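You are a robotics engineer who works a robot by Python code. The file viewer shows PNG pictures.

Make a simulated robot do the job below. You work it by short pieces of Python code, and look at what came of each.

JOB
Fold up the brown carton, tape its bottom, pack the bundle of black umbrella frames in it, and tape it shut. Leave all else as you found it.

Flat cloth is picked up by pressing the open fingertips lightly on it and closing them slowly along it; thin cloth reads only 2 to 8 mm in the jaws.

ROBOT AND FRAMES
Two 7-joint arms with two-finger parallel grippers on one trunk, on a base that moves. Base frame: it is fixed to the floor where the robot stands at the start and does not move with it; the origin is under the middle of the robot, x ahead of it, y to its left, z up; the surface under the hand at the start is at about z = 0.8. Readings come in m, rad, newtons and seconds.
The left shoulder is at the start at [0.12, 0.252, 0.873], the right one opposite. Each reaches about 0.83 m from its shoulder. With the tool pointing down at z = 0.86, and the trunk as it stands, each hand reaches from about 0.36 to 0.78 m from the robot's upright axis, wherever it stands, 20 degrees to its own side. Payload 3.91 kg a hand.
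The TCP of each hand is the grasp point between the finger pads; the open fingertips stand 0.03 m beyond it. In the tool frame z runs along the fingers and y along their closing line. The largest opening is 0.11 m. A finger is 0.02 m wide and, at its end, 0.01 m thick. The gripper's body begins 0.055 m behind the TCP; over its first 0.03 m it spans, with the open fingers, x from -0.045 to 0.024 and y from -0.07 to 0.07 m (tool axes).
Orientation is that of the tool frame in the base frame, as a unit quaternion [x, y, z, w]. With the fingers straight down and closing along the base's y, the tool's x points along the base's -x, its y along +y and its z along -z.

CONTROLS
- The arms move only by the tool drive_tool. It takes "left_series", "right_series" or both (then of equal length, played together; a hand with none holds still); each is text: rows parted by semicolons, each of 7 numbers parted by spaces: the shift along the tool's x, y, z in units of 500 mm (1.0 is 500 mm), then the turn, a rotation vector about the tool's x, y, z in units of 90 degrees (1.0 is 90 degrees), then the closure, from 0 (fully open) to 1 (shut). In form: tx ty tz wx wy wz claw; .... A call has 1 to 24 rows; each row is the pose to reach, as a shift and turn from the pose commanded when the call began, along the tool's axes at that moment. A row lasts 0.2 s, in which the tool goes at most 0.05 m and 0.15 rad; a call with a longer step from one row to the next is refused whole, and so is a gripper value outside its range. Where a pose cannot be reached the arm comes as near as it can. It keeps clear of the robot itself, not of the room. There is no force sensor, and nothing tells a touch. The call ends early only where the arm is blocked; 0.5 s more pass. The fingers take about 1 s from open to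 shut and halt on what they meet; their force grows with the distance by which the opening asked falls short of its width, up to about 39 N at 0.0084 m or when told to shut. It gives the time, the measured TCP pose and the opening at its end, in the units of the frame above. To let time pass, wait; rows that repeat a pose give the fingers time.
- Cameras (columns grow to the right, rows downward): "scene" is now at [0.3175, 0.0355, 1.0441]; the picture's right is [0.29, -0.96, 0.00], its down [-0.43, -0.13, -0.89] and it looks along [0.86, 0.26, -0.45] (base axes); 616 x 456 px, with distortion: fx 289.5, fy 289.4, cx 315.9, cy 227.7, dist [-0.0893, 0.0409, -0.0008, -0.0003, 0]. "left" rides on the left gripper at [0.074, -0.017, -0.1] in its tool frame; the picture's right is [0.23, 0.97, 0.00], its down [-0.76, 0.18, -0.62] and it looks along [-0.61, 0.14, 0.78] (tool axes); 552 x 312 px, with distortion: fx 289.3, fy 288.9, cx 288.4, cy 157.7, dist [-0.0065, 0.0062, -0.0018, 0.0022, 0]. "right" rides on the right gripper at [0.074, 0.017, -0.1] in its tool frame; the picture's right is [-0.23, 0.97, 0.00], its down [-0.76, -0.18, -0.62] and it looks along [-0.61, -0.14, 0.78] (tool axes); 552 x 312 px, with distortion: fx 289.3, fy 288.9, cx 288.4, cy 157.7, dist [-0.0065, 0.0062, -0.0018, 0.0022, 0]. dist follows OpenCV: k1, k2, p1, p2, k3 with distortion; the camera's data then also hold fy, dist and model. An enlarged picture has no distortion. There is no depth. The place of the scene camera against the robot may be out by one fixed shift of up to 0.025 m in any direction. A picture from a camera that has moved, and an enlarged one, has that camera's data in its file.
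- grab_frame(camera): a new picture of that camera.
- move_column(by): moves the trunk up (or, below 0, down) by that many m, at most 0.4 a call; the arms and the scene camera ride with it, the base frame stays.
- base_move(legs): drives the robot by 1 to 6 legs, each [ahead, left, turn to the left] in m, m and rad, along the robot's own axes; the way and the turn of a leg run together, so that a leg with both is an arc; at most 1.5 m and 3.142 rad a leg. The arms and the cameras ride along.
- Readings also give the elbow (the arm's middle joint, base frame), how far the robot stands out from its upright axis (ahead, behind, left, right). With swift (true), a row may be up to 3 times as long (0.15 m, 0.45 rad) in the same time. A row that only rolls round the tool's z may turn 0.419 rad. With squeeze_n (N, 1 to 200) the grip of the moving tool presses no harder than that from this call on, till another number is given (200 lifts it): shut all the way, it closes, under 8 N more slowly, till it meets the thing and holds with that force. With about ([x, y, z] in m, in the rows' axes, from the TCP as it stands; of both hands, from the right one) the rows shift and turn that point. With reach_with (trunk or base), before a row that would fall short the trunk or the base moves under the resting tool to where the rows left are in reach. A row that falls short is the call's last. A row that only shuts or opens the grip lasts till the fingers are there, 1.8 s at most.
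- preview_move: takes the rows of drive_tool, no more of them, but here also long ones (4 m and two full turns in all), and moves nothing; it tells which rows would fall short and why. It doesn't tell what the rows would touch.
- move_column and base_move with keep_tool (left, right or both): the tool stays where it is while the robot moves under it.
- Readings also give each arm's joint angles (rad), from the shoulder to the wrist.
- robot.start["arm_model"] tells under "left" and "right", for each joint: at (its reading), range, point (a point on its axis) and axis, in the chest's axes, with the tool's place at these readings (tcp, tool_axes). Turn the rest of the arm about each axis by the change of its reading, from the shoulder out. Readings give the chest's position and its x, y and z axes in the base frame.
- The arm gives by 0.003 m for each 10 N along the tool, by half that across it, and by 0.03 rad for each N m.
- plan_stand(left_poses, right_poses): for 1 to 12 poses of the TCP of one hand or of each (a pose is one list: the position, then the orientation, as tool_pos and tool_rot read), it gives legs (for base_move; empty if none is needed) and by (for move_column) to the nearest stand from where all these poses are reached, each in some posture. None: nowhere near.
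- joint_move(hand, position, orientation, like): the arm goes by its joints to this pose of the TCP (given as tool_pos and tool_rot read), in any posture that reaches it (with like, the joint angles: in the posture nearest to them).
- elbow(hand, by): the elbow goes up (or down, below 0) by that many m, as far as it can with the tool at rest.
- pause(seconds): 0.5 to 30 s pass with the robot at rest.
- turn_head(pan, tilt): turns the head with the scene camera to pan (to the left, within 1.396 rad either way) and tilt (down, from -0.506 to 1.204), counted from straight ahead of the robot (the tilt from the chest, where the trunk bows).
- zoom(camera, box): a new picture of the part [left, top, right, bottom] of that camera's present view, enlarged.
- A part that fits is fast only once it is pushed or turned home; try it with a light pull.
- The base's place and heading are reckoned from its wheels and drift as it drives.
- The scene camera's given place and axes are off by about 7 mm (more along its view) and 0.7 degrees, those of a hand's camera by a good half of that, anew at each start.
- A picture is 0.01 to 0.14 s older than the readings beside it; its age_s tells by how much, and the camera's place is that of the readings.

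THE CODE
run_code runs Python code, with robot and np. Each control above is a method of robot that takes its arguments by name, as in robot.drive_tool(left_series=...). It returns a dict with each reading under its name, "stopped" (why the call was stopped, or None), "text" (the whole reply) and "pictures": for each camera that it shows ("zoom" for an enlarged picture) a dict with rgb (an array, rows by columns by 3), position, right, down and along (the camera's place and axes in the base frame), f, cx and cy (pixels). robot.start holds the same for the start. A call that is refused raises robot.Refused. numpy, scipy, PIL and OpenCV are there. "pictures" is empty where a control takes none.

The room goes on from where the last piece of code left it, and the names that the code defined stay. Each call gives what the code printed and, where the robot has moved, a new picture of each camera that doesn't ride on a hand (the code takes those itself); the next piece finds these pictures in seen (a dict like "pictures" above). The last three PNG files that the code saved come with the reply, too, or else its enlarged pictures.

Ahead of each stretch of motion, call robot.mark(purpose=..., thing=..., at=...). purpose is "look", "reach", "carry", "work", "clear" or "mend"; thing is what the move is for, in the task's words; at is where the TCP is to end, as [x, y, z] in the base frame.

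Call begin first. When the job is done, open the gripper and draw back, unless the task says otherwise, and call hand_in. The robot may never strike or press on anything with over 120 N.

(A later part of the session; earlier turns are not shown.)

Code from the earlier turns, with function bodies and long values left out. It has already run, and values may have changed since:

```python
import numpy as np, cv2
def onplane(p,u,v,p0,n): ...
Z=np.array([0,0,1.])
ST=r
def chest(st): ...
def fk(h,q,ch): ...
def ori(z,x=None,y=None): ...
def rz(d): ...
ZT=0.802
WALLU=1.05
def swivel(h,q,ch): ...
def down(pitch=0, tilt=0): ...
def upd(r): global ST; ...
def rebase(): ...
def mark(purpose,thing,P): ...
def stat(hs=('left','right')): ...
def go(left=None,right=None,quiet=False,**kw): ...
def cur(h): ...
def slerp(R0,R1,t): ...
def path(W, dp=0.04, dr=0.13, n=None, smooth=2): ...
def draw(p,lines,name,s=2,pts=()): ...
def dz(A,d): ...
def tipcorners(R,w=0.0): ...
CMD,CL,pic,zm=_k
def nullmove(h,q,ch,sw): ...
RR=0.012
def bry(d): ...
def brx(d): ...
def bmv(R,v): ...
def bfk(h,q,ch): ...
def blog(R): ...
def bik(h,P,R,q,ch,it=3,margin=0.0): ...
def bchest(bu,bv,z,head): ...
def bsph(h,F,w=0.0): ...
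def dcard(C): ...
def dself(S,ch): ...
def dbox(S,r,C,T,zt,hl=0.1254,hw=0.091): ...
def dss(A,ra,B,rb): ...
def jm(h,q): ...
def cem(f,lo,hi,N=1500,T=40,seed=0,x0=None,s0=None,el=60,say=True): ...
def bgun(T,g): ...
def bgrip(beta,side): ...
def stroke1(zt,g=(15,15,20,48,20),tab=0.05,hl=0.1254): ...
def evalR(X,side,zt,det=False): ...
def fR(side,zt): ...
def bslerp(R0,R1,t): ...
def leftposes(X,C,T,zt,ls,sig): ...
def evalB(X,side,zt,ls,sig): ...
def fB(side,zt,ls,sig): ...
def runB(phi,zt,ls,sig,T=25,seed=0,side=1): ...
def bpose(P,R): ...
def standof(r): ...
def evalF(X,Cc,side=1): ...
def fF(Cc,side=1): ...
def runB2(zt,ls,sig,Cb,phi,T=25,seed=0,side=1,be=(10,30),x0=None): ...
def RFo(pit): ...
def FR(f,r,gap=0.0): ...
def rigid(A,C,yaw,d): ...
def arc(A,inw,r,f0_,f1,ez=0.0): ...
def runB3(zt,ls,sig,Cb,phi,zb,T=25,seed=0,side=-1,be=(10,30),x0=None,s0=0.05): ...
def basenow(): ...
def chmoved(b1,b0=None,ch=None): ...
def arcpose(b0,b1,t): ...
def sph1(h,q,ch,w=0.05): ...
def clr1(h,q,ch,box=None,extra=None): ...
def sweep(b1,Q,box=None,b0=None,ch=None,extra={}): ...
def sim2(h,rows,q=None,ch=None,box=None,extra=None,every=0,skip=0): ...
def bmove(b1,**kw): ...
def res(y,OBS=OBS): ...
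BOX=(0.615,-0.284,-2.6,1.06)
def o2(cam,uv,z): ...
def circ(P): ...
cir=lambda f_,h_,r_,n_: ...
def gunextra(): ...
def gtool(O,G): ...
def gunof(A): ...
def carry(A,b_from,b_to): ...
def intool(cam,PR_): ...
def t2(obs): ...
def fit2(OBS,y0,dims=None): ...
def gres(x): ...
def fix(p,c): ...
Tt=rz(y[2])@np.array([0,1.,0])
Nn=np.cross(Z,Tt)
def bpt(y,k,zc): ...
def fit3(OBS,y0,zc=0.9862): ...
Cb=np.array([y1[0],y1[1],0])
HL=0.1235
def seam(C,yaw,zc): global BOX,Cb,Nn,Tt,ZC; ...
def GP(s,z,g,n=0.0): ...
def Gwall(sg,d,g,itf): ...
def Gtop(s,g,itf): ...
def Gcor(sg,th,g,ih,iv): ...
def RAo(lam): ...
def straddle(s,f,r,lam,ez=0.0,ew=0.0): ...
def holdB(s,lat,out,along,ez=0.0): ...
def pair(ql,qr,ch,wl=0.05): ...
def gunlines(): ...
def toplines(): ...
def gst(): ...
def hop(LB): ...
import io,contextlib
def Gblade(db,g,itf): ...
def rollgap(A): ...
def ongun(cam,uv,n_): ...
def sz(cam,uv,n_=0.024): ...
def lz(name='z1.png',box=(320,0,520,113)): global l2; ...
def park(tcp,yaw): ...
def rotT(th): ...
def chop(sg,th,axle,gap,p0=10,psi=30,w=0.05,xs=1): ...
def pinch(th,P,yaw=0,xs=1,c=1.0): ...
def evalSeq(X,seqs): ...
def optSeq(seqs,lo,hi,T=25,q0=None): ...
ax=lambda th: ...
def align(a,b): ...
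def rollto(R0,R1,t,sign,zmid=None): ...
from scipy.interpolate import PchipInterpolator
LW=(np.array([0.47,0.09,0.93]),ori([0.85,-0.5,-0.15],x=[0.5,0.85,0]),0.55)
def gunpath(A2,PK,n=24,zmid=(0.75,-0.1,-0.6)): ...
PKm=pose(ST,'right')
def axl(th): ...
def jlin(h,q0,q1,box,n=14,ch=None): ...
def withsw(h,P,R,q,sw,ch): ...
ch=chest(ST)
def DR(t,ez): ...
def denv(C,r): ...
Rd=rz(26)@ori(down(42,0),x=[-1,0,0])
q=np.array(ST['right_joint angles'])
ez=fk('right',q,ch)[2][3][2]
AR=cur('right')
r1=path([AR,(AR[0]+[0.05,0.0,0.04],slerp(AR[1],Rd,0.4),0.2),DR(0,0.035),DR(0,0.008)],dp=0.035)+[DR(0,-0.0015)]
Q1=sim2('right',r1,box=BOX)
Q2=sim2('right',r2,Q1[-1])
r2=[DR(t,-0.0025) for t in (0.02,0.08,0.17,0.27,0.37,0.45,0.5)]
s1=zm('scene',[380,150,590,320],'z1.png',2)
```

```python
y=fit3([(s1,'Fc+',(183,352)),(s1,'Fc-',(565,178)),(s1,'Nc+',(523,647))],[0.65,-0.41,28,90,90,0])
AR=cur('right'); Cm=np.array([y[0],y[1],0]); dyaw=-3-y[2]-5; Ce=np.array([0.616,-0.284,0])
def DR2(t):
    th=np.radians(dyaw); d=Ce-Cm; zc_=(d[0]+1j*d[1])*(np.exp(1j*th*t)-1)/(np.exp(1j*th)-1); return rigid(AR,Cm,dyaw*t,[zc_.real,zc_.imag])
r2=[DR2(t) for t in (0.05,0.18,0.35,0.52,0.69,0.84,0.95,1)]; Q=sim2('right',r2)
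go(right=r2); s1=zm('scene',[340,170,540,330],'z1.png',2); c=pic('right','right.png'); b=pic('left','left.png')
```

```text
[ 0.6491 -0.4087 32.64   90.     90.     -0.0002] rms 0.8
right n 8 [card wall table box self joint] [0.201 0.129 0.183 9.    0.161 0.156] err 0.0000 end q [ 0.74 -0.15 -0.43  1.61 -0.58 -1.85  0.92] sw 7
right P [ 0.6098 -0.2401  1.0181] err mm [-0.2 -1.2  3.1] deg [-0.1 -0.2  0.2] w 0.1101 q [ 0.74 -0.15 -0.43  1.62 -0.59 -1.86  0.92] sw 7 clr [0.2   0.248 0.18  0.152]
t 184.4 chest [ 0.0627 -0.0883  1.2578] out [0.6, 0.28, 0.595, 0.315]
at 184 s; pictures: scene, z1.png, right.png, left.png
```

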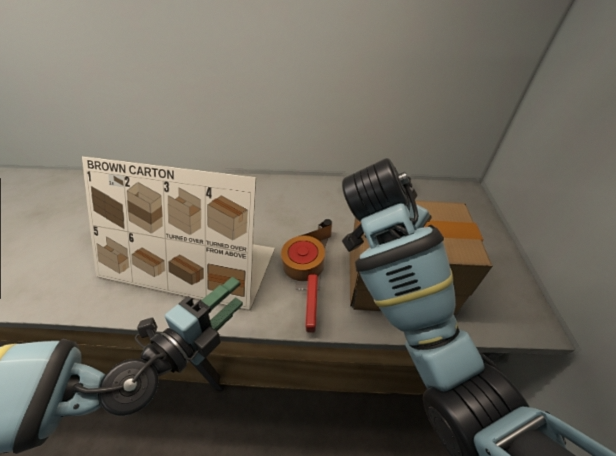

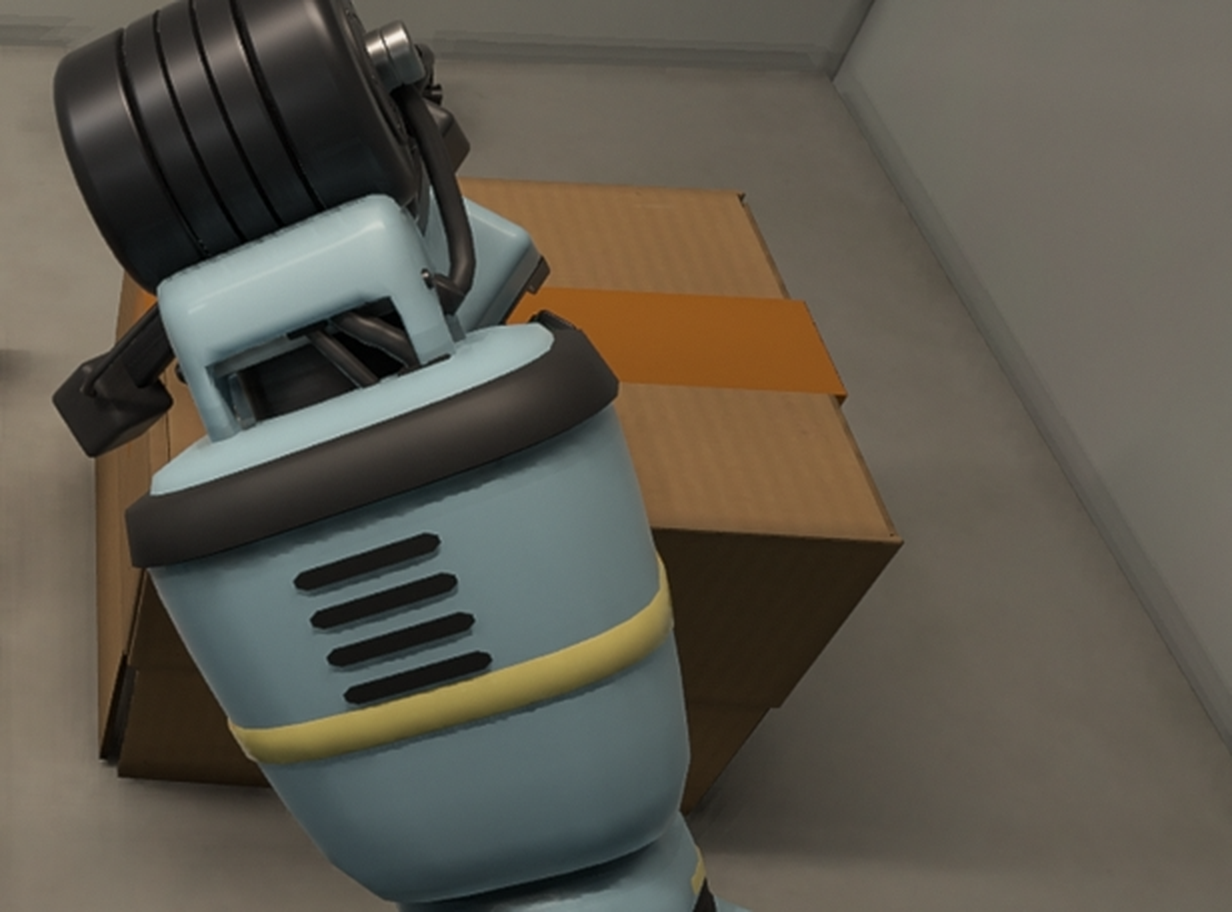

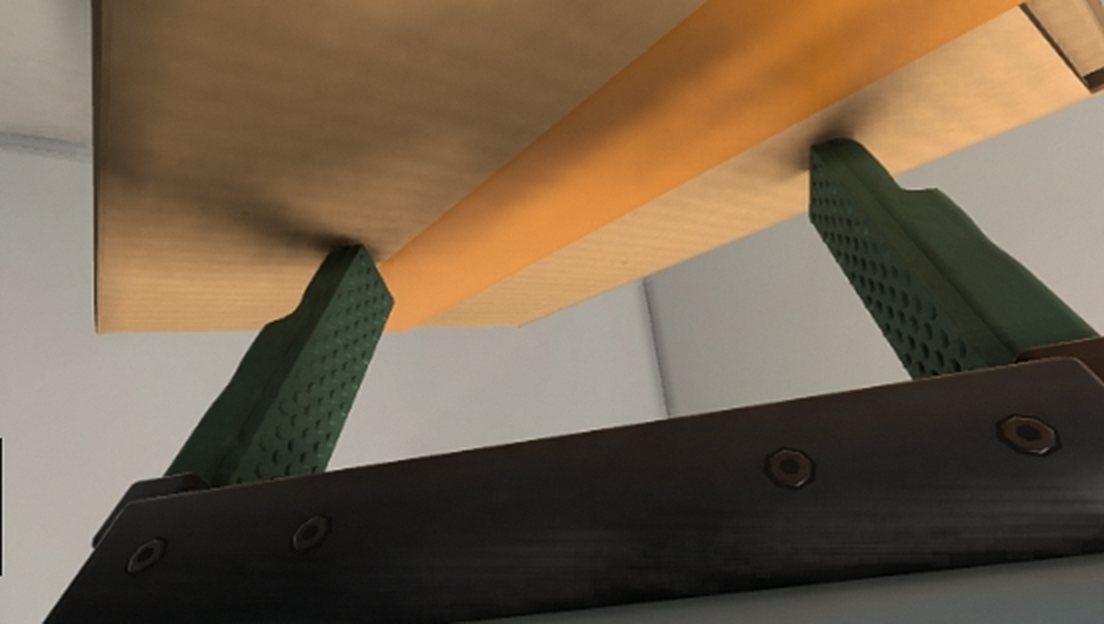

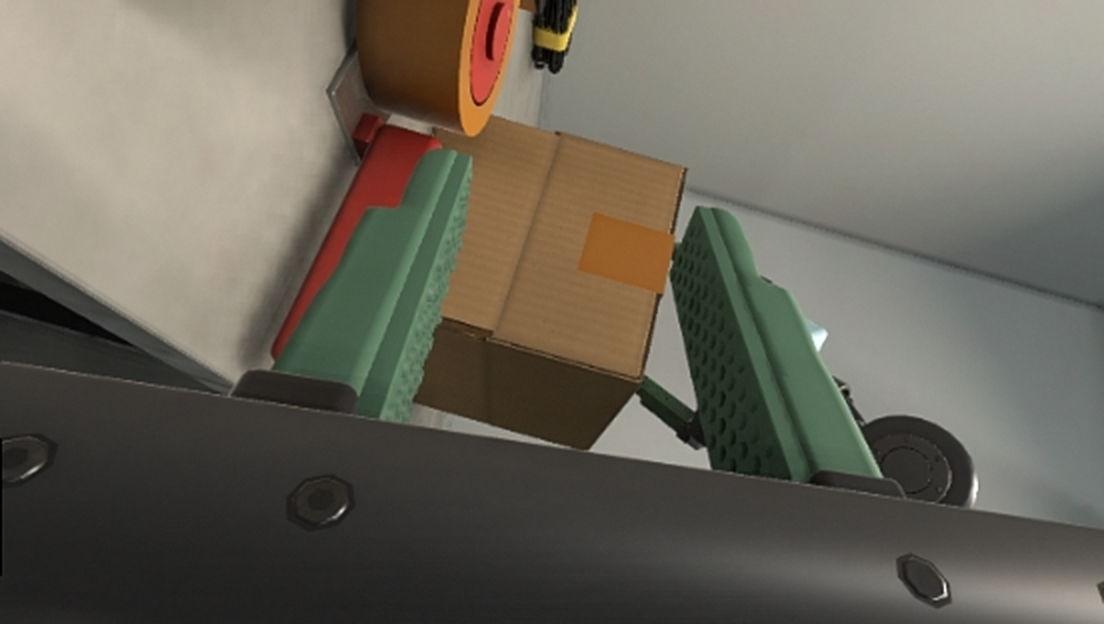

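```python
y=fit3([(s1,'Fc-',(742,196)),(s1,'Nc-',(899,543)),(b,'Fc+',(685,170)),(b,'Nc+',(642,381)),(b,'Nc-',(589,448)),(c,'Fc+',(1093,86)),(c,'Fc-',(521,324)),(c,'Nc-',(98,331))],[0.61,-0.29,-2,90,90,0])
seam(y[:2],y[2],0.9862); ch=chest(ST); AR=cur('right'); AL=cur('left')
def chopR(th,axle,gap,p0=8,psi=26):
    z=np.cos(np.radians(psi))*(-Nn*np.cos(np.radians(p0))-Z*np.sin(np.radians(p0)))+np.sin(np.radians(psi))*Tt
    R=ori(z,y=Tt); R=rotT(th)@R; k=tipcorners(R,0.0); i=np.argsort(-(k@Tt))[:2]; tip=np.array(axle)-Tt*(HL+gap)-k[i].mean(0)
    return (tip-0.03*R[:,2],R,1.0)
AX0=Cb+Z*0.931; p0=8
R0=chopR(0,AX0,0.014); L0=chop(1,0,AX0,0.014,p0); print(np.round(R0[1],2))
WR=[AR,dz(AR,[0,0,0.03]),(np.array([0.61,-0.40,1.06]),slerp(AR[1],R0[1],0.35),0.7),(R0[0]+[0.0,-0.012,0.07],slerp(AR[1],R0[1],0.8),1.0),R0]
rr=path(WR,dr=0.135); QR=sim2('right',rr,box=BOX,every=2,skip=1)
ths=[0,4,12,20,28,36,44,52,60,68,76,83,88,90]
def axl(th): return Cb+Z*float(PchipInterpolator([0,12,34,60,80,90],[0.931,0.955,0.972,0.955,0.915,0.893])(th))+Nn*0.0*th/90
rr2=[chopR(t,axl(t),-0.002) for t in ths]; QR2=sim2('right',rr2,QR[-1],every=3)
```

```text
[ 0.617  -0.2817 -1.5554 90.     90.     -0.0024] rms 2.3
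[[-0.14 -0.41  0.9 ]
 [ 0.    0.91  0.41]
 [-0.99  0.06 -0.13]]
0 [ 0.75 -0.12 -0.41  1.71 -0.55 -1.87  0.84] sw 8 [0.228 0.232 0.182 0.028 0.169 0.139] e 0.0000
2 [ 0.64  0.08 -0.29  1.94 -0.33 -1.69  0.67] sw 12 [0.313 0.191 0.184 0.041 0.191 0.317] e 0.0001
4 [ 0.48  0.27 -0.12  2.05 -0.02 -1.39  0.52] sw 18 [0.387 0.122 0.21  0.038 0.215 0.464] e 0.0001
6 [ 0.31  0.43 -0.02  2.04  0.28 -1.    0.37] sw 27 [0.434 0.067 0.18  0.027 0.238 0.477] e 0.0001
8 [ 0.17  0.64 -0.05  1.91  0.65 -0.53  0.14] sw 44 [0.469 0.008 0.128 0.01  0.278 0.608] e 0.0000
10 [ 0.46  1.04 -0.81  1.62  1.05  0.24  0.01] sw 85 [ 0.476 -0.069  0.048  0.003  0.354  0.893] e 0.0000
right n 11 [card wall table box self joint] [ 0.271 -0.069  0.048  0.003  0.179  0.215] err 0.0001 end q [ 0.46  1.04 -0.81  1.62  1.05  0.24  0.01] sw 85
0 [ 0.42  0.99 -0.73  1.65  1.09  0.18 -0.07] sw 80 [ 0.461 -0.06   0.048  9.     0.345  0.868] e 0.0000
3 [ 0.34  0.89 -0.32  1.81  1.09 -0.53  0.02] sw 61 [ 0.459 -0.046  0.131  9.     0.334  0.706] e 0.0000
6 [ 0.62  0.89 -0.42  1.72  1.21 -1.03  0.21] sw 59 [ 0.457 -0.044  0.158  9.     0.348  0.794] e 0.0000
9 [ 0.88  0.77 -0.57  1.41  1.32 -1.41  0.24] sw 55 [ 0.453 -0.011  0.133  9.     0.356  0.593] e 0.0000
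12 [ 1.08  0.58 -0.69  0.92  1.34 -1.64  0.15] sw 53 [0.453 0.042 0.088 9.    0.356 0.368] e 0.0000
right n 14 [card wall table box self joint] [ 0.452 -0.06   0.048  9.     0.33   0.349] err 0.0001 end q [ 1.1   0.56 -0.7   0.85  1.33 -1.66  0.13] sw 53
at 184 s; pictures: none, as the robot has not moved
```

```python
def quiet(f,*a_,**k_):
    with contextlib.redirect_stdout(io.StringIO()): return f(*a_,**k_)
for p0 in (8,16,22):
  R0=chopR(0,AX0,0.014,p0); rr2=[chopR(t,axl(t)+Nn*0.02*t/90,-0.002,p0) for t in ths]
  for pit in (45,60):
    Rm_=rz(26)@ori(down(pit,0),x=[-1,0,0]); M=(R0[0]+[0.0,-0.008,0.085],Rm_,1.0)
    ra=path([AR,dz(AR,[0,0,0.03]),(np.array([0.61,-0.38,1.06]),slerp(AR[1],Rm_,0.7),0.7),M],dr=0.135); Qa=quiet(sim2,'right',ra)
    rb=path([M,(R0[0]+[0,-0.003,0.03],slerp(Rm_,R0[1],0.7),1.0),R0],dr=0.135)
    for sw in (None,5):
        q0=Qa[-1] if sw is None else nullmove('right',Qa[-1],ch,sw)
        Qb=quiet(sim2,'right',rb+rr2,q0); w=np.min([clr1('right',x,ch) for x in Qa+Qb],0)
        print(p0,pit,sw,'sw at M %.0f, at R0 %.0f, end %.0f'%(swivel('right',Qa[-1],ch),swivel('right',Qb[len(rb)-1],ch),swivel('right',Qb[-1],ch)),np.round(w[[1,4,5]],3),np.round(Qb[-1],2),'box',np.round(min(clr1('right',x,ch,BOX)[3] for x in Qa[1:]+Qb[:len(rb)]),3))
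```

```text
8 45 None sw at M 22, at R0 11, end 21 [0.056 0.167 0.09 ] [ 0.91  0.37 -0.11  1.01  0.82 -1.92  0.07] box 0.003
8 45 5 sw at M 22, at R0 -6, end 11 [0.056 0.164 0.03 ] [ 0.91  0.29  0.04  1.01  0.65 -1.98 -0.  ] box 0.003
8 60 None sw at M 34, at R0 27, end 35 [0.02  0.167 0.14 ] [ 0.94  0.49 -0.34  1.01  1.06 -1.82  0.15] box 0.003
8 60 5 sw at M 34, at R0 -3, end 11 [0.02  0.167 0.03 ] [ 0.91  0.29  0.04  1.01  0.65 -1.98  0.  ] box 0.003
16 45 None sw at M 21, at R0 11, end 19 [0.056 0.167 0.036] [ 1.03  0.34 -0.13  0.78  0.76 -1.97  0.04] box 0.003
16 45 5 sw at M 21, at R0 -6, end 19 [0.056 0.167 0.03 ] [ 1.03  0.34 -0.13  0.78  0.76 -1.97  0.04] box 0.003
16 60 None sw at M 33, at R0 28, end 32 [0.02  0.167 0.11 ] [ 1.06  0.42 -0.35  0.78  1.   -1.9   0.1 ] box 0.003
16 60 5 sw at M 33, at R0 -2, end 19 [0.02  0.167 0.03 ] [ 1.03  0.34 -0.13  0.78  0.76 -1.97  0.04] box 0.003
22 45 None sw at M 21, at R0 12, end 23 [0.057 0.167 0.03 ] [ 1.17  0.33 -0.25  0.51  0.8  -1.94  0.01] box 0.003
22 45 5 sw at M 21, at R0 -5, end 23 [0.057 0.167 0.03 ] [ 1.17  0.33 -0.25  0.51  0.8  -1.94  0.01] box 0.003
22 60 None sw at M 33, at R0 28, end 31 [0.021 0.167 0.08 ] [ 1.18  0.36 -0.39  0.51  0.95 -1.91  0.03] box 0.003
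22 60 5 sw at M 33, at R0 -1, end 23 [0.021 0.167 0.03 ] [ 1.17  0.33 -0.25  0.51  0.8  -1.94  0.01] box 0.003
at 184 s; pictures: none, as the robot has not moved
```

```python
p0=6; psiR=29
R0=chopR(0,AX0,0.014,p0,psiR); L0=chop(1,0,AX0,0.014,p0)
Rm_=rz(27)@ori(down(45,0),x=[-1,0,0]); M=(R0[0]+[0.005,-0.008,0.088],Rm_,1.0)
rr=path([AR,dz(AR,[0,0,0.03]),(np.array([0.61,-0.38,1.06]),slerp(AR[1],Rm_,0.7),0.7),M],dr=0.135)+path([M,(R0[0]+[0,-0.004,0.03],slerp(Rm_,R0[1],0.7),1.0),R0],dr=0.135)
QR=sim2('right',rr,box=BOX,skip=1)
n1=len(rr); rl=[AL]*(n1-9)+path([AL,(L0[0]+0.075*Nn+0.03*Tt,L0[1],L0[2]),L0],n=9); QL=sim2('left',rl,box=BOX)
print(min(pair(a_,b_,ch)[0] for a_,b_ in zip(QL,QR)))
rr2=[chopR(t,axl(t)+Nn*0.02*t/90,-0.002,p0,psiR) for t in ths]; rl2=[chop(1,t,axl(t)+Nn*0.02*t/90,-0.002,p0) for t in ths]
QR2=sim2('right',rr2,QR[-1]); QL2=sim2('left',rl2,QL[-1])
if min(clr1('right',x,ch)[1] for x in QR+QR2)>0.035:
    mark('reach','end walls of the carton',R0[0])
    go(left=rl,right=rr); s1=zm('scene',[310,170,560,350],'z1.png',2); c=pic('right','right.png'); b=pic('left','left.png')
```

```text
right n 16 [card wall table box self joint] [0.249 0.046 0.043 0.006 0.177 0.164] err 0.0001 end q [ 0.25  0.17  0.38  1.56  1.45 -0.9  -1.25] sw 9
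left n 16 [card wall table box self joint] [0.052 0.426 0.067 0.014 0.184 0.403] err 0.0000 end q [ 1.1   0.37 -1.7   1.56 -0.8  -0.8   0.42] sw 80
0.241
right n 14 [card wall table box self joint] [0.459 0.056 0.043 9.    0.196 0.127] err 0.0001 end q [ 0.89  0.4  -0.12  1.03  0.9  -1.88  0.06] sw 22
left n 14 [card wall table box self joint] [0.042 0.365 0.067 9.    0.217 0.498] err 0.0002 end q [ 1.47  0.1  -1.71  0.91  1.97 -1.01 -0.92] sw 92
left P [ 0.595  -0.1203  0.9346] err mm [-0.5 -0.5  0.9] deg [0.1 0.1 0.1] w 0.0494 q [ 1.1   0.37 -1.69  1.57 -0.79 -0.8   0.4 ] sw 79 clr [0.054 0.483 0.06  0.773]
right P [ 0.5907 -0.4437  0.9336] err mm [-0.7 -1.9  0.4] deg [ 0.2  0.2 -0.1] w 0.0 q [ 0.26  0.16  0.4   1.57  1.44 -0.92 -1.25] sw 7 clr [0.485 0.05  0.04  0.556]
t 188.6 chest [ 0.0641 -0.088   1.2574] out [0.554, 0.28, 0.412, 0.497]
at 189 s; pictures: scene, z1.png, right.png, left.png
```

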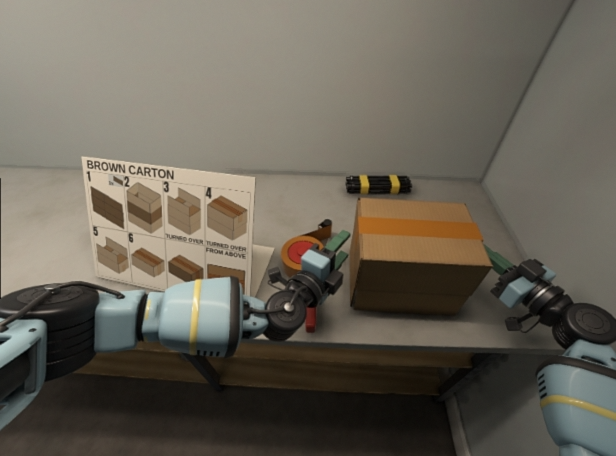

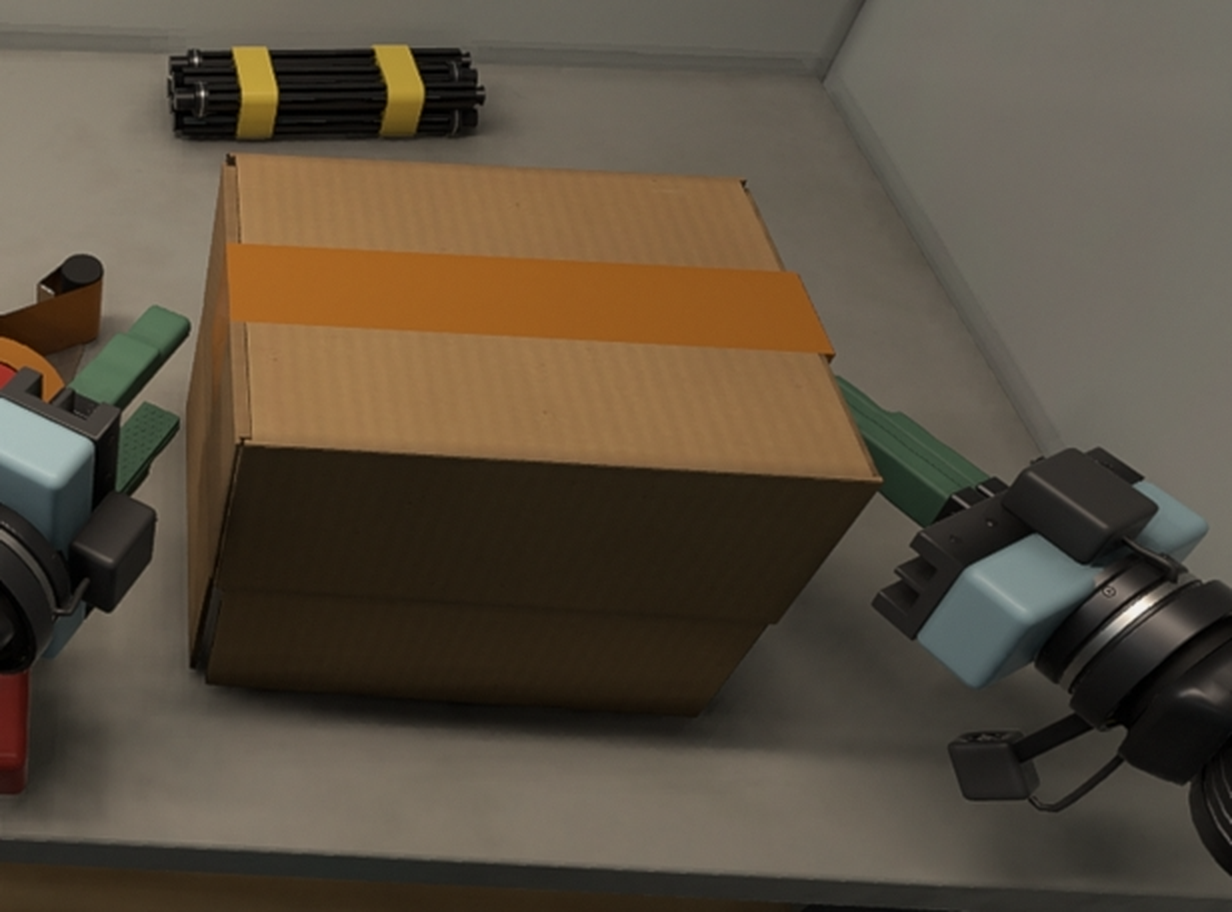

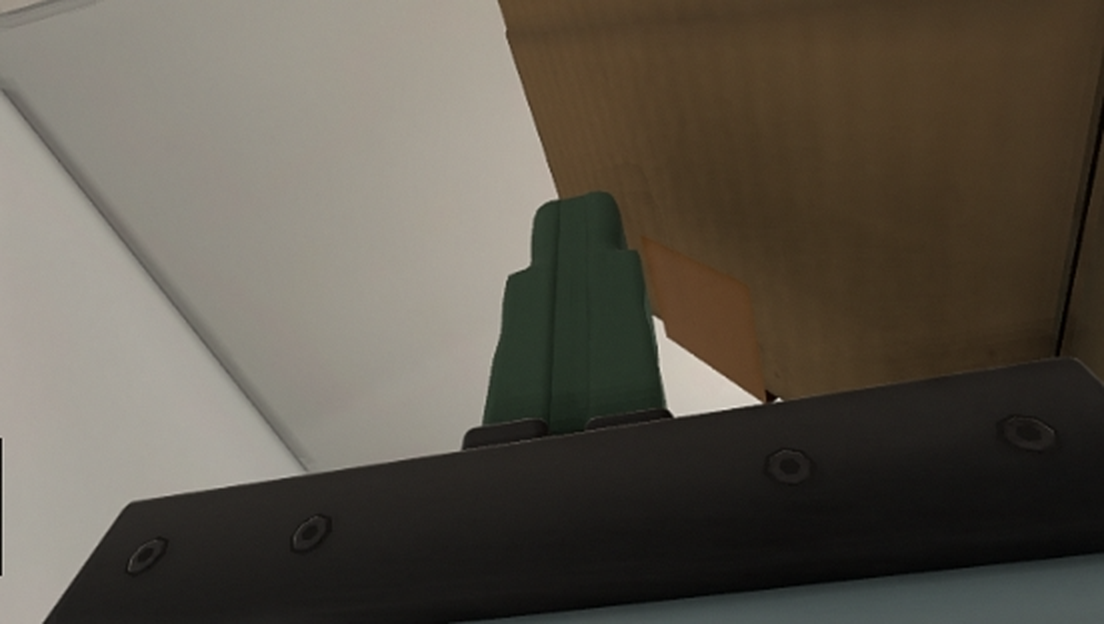

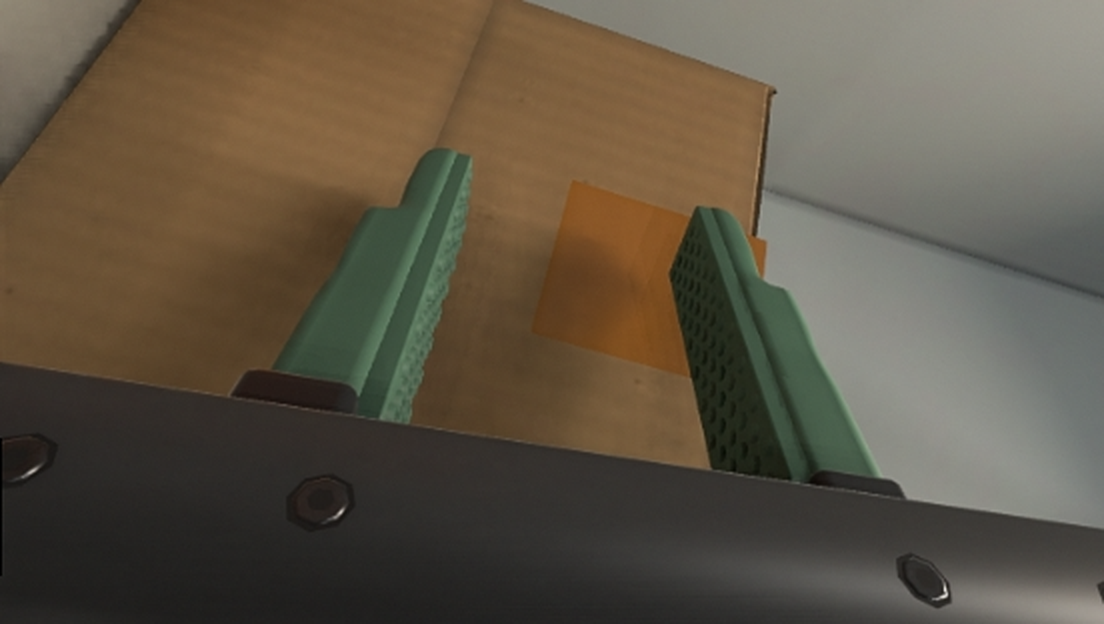

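```python
y=fit3([(s1,'Fc-',(744,183)),(s1,'Nc-',(877,480)),(s1,'Fc+',(231,157)),(s1,'Nc+',(243,442)),(b,'Fc+',(773,91))],[0.617,-0.28,-2,90,90,0])
seam(y[:2],y[2],0.9862)
def onwall(cam,uv,sg):
    Xt=onplane(cam,uv[0]/2-.25,uv[1]/2-.25,Cb+sg*Tt*HL,Tt); return np.round([(Xt-Cb)@Nn,0.9877-Xt[2]],4)
print('right',[onwall(c,uv,-1) for uv in [(641,236),(748,286),(668,336),(767,402),(507,35)]])
print('left',[onwall(b,uv,1) for uv in [(572,180),(533,331),(767,240),(492,5)]])
z=zm('right',[290,95,410,215],'z1.png',2)
```

```text
[ 0.6173 -0.28   -1.53   90.     90.     -0.0009] rms 1.2
right [array([-0.0241,  0.0369]), array([0.0244, 0.0377]), array([-0.023, -0.002]), array([ 0.0249, -0.0004]), array([-0.0842,  0.0966])]
left [array([-0.0249,  0.0593]), array([0.0215, 0.0587]), array([-0.0251,  0.0003]), array([-0.0777,  0.0973])]
at 189 s; pictures: z1.png
```

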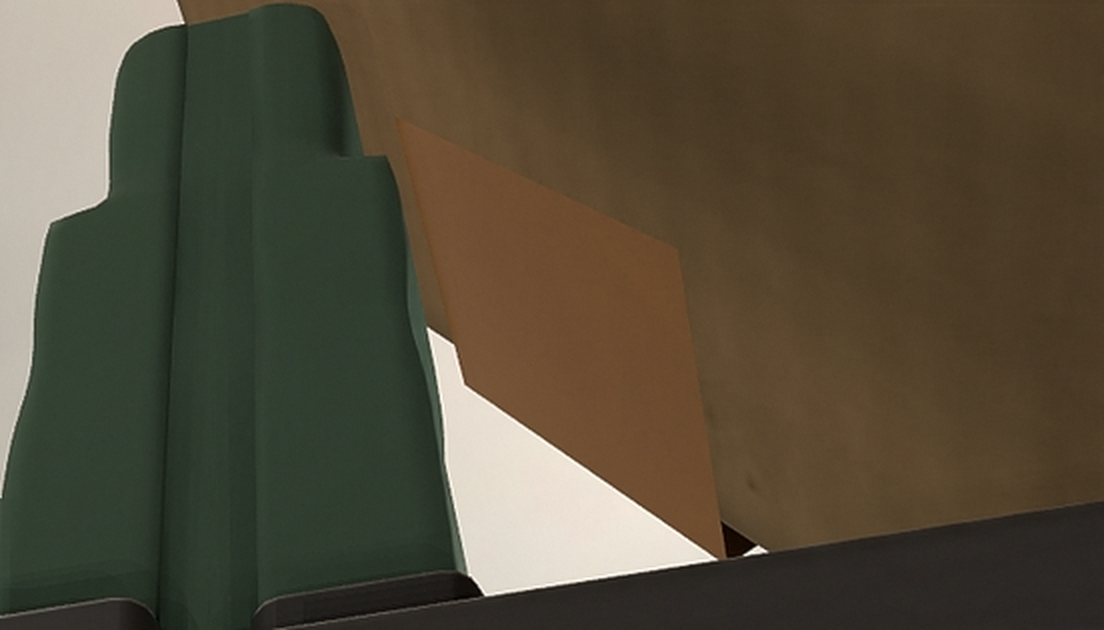

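```python
ch=chest(ST); AR=cur('right'); AL=cur('left')
PG=(PKm[0]+[0,0,-0.0005],PKm[1],0.5)
s2=zm('scene',[260,200,360,340]); O_,G_=gunof(PKm); cir=lambda f_,h_,r_,n_:[O_+G_@[f_+r_*np.cos(t),h_+r_*np.sin(t),n_] for t in np.linspace(0,2*np.pi,25)]
draw(s2,[cir(0,0,RR,0.0255),cir(-0.0589,0.1076,0.0535,0.0245)],'z1.png')
WR=[AR,(AR[0]+[0,-0.004,0.03],slerp(Rm_,AR[1],0.7),1.0),M,(np.array([0.585,-0.3,1.06]),slerp(Rm_,PG[1],0.6),0.6),(np.array([0.52,-0.1,1.04]),slerp(Rm_,PG[1],0.9),0.5),(PG[0]-0.11*PG[1][:,2],PG[1],0.45),(PG[0]-0.03*PG[1][:,2],PG[1],0.45)]
rr=path(WR,dr=0.135,dp=0.042); QR=sim2('right',rr,box=BOX,every=3)
rl=path([AL,(AL[0]+0.075*Nn+0.03*Tt,AL[1],AL[2]),LW],n=9); QL=sim2('left',rl,box=BOX)
print(min(pair(QL[min(i,len(QL)-1)],q,ch)[0] for i,q in enumerate(QR)))
```

```text
0 [ 0.25  0.24  0.34  1.68  1.25 -0.94 -0.99] sw 13 [0.481 0.046 0.077 0.01  0.218 0.638] e 0.0001
3 [ 0.41  0.43  0.19  1.82  0.89 -1.28 -0.47] sw 22 [0.481 0.053 0.175 0.023 0.269 0.691] e 0.0001
6 [ 0.63  0.36 -0.11  1.97  0.55 -1.69  0.02] sw 21 [0.381 0.094 0.203 0.029 0.261 0.319] e 0.0000
9 [ 0.72  0.15 -0.38  2.02  0.25 -1.91  0.35] sw 19 [0.271 0.171 0.18  0.036 0.21  0.097] e 0.0000
12 [ 0.77  0.01 -0.69  1.94  0.11 -1.98  0.67] sw 22 [0.187 0.222 0.178 0.026 0.163 0.03 ] e 0.0001
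15 [ 0.65 -0.07 -0.85  1.74 -0.03 -1.78  0.82] sw 20 [0.125 0.23  0.104 0.036 0.124 0.225] e 0.0000
right n 18 [card wall table box self joint] [0.084 0.046 0.03  0.01  0.123 0.03 ] err 0.0001 end q [ 0.64 -0.07 -0.85  1.48 -0.04 -1.53  0.84] sw 21
left n 9 [card wall table box self joint] [0.058 0.452 0.067 0.023 0.183 0.409] err 0.0000 end q [ 1.    1.04 -1.81  2.1  -1.1  -0.83  0.52] sw 102
0.063
at 189 s; pictures: z1.png
```

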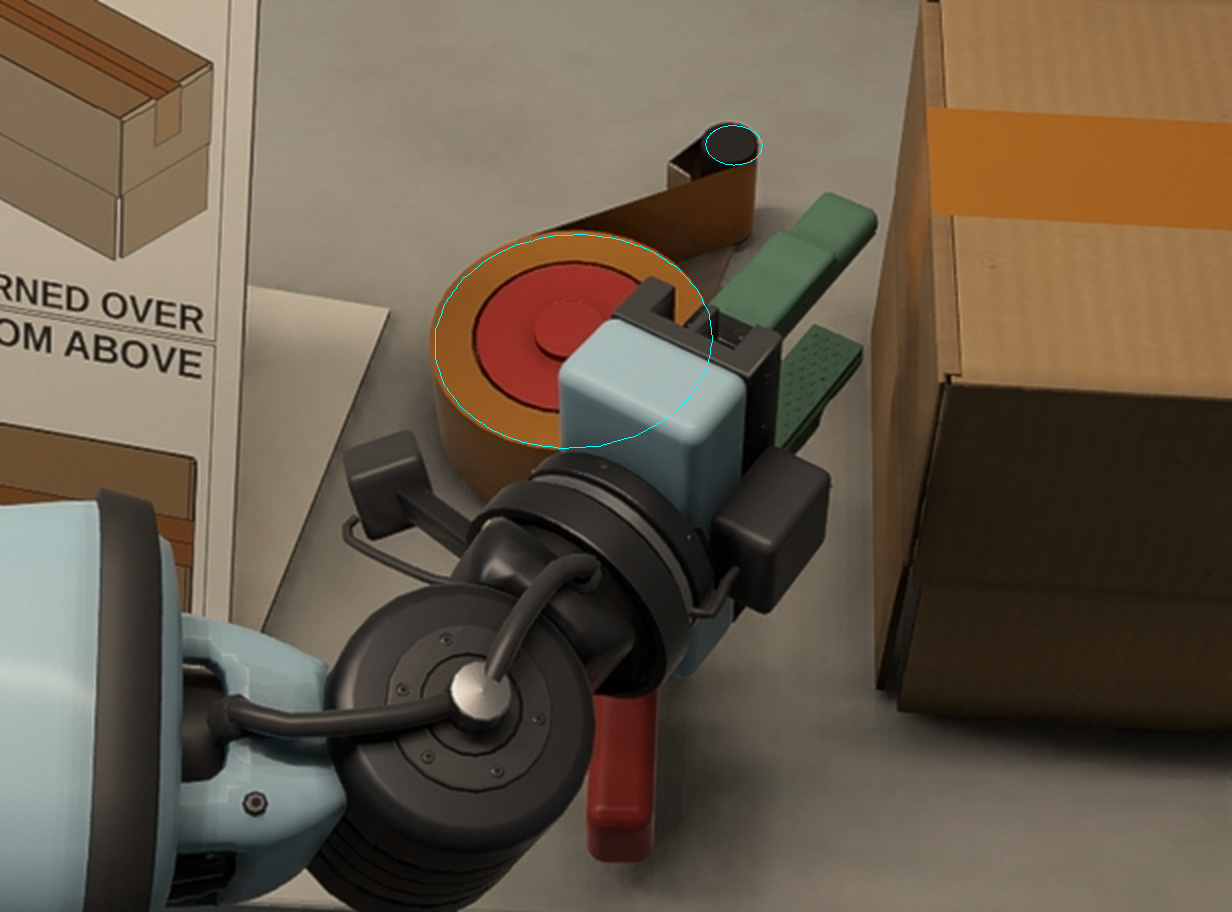

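```python
import inspect
stat(['left','right'])
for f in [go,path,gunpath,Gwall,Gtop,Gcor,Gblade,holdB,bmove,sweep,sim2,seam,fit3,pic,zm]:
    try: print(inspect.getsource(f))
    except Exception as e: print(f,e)
print(len(rr),len(rl))
```

```text
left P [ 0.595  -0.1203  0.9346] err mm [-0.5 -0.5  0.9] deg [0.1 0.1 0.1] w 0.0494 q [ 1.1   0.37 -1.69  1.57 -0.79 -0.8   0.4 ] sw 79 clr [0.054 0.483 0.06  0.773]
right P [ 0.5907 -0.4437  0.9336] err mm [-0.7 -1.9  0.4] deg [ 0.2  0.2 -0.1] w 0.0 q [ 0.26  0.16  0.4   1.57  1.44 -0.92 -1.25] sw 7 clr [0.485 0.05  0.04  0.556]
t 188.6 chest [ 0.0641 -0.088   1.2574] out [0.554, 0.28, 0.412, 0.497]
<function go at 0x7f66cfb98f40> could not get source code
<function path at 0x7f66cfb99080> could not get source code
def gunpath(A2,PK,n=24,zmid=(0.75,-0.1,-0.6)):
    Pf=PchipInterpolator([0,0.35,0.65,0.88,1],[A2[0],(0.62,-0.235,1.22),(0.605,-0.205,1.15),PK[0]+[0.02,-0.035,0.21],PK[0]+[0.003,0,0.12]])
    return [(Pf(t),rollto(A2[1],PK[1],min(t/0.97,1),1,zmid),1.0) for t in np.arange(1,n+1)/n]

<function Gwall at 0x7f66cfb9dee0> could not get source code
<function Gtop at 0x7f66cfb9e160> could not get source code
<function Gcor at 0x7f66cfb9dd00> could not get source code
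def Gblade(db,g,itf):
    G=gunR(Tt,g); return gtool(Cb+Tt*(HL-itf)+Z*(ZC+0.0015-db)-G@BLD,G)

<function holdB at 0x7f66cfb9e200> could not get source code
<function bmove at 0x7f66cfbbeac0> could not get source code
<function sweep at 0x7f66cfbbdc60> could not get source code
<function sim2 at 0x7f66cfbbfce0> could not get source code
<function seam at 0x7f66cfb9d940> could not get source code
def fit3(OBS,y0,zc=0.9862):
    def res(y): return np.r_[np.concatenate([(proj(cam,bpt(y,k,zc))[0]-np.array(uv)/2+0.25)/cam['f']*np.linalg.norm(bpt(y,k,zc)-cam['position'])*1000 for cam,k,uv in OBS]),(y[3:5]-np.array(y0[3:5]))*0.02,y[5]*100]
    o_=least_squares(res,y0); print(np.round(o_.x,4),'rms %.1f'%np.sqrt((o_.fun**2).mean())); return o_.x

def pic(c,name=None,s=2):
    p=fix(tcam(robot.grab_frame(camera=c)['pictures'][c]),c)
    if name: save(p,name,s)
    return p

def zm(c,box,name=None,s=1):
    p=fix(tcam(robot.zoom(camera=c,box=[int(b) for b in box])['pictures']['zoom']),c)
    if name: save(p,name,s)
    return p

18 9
at 189 s; pictures: none, as the robot has not moved
```

```python
import glob,os
print(sorted(glob.glob('*.png'),key=os.path.getmtime)[:400])
p=pic('scene','a.png',2)
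p=pic('right','b.png',2)
p=pic('left','c.png',2)
```

```text
['s.png', 'z3.png', 'z2.png', 'right.png', 'left.png', 'z1.png']
at 189 s; pictures: a.png, b.png, c.png
```

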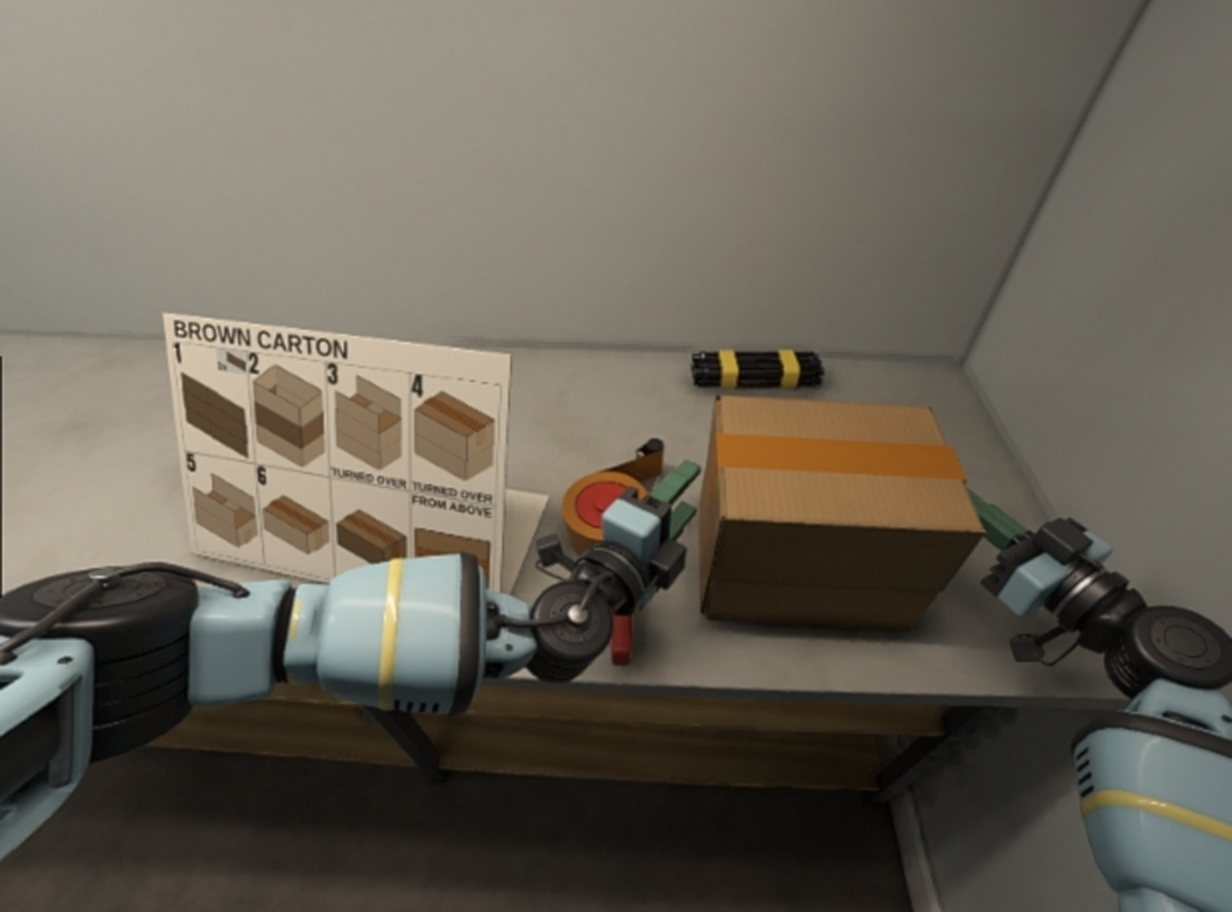

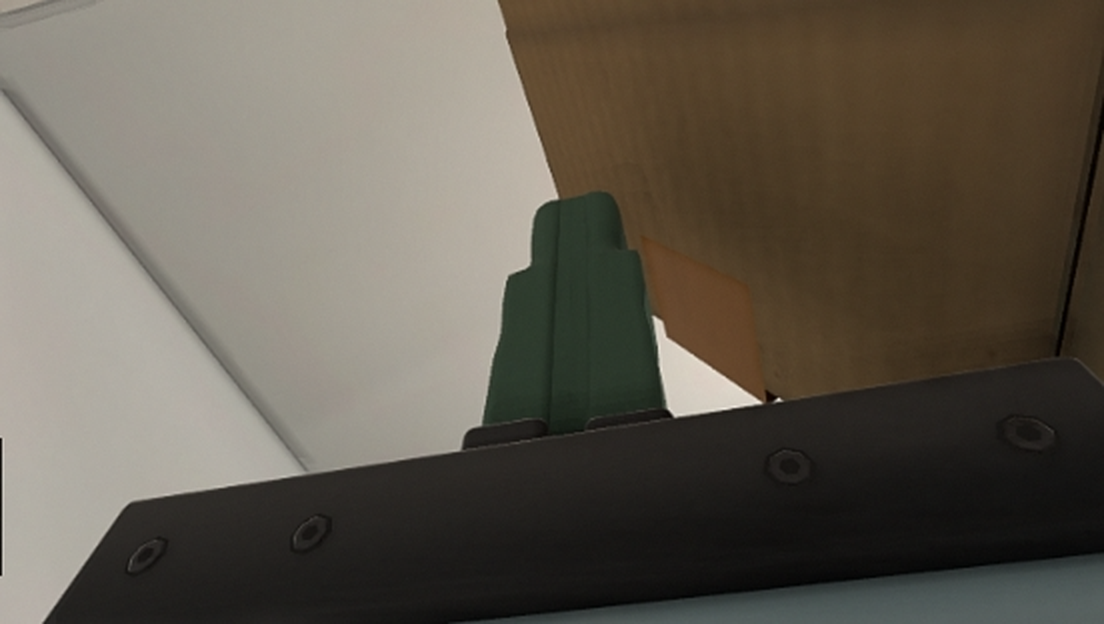

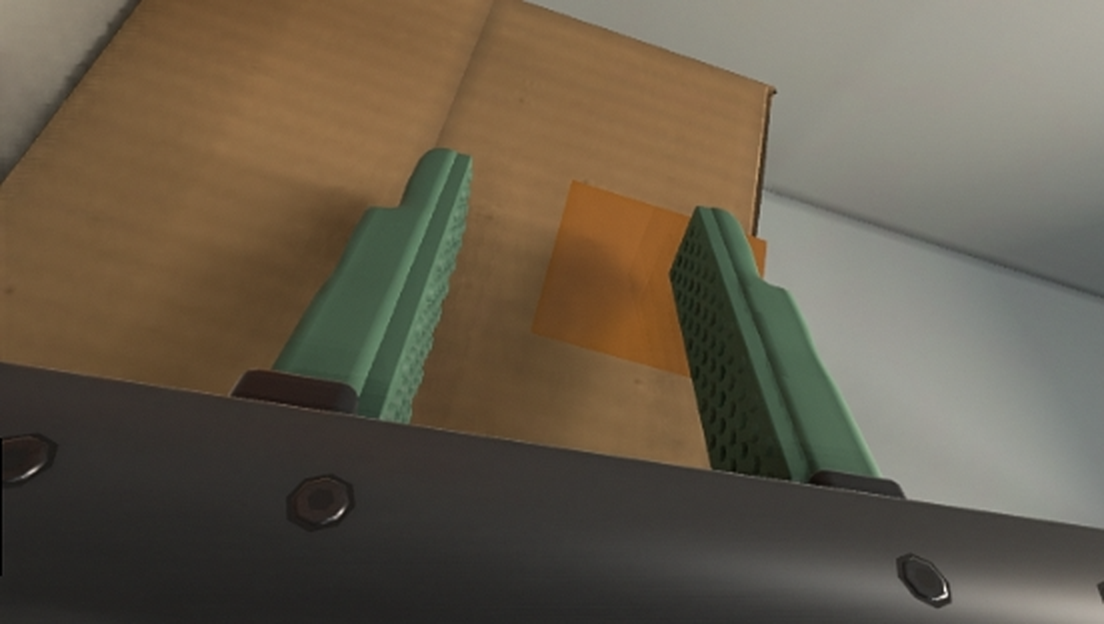

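```python
zm('scene',[75,150,265,291],'a.png',2)
zm('scene',[190,180,260,232],'b.png',2)
zm('scene',[115,228,215,302],'c.png',2)
```

```text
at 189 s; pictures: a.png, b.png, c.png
```

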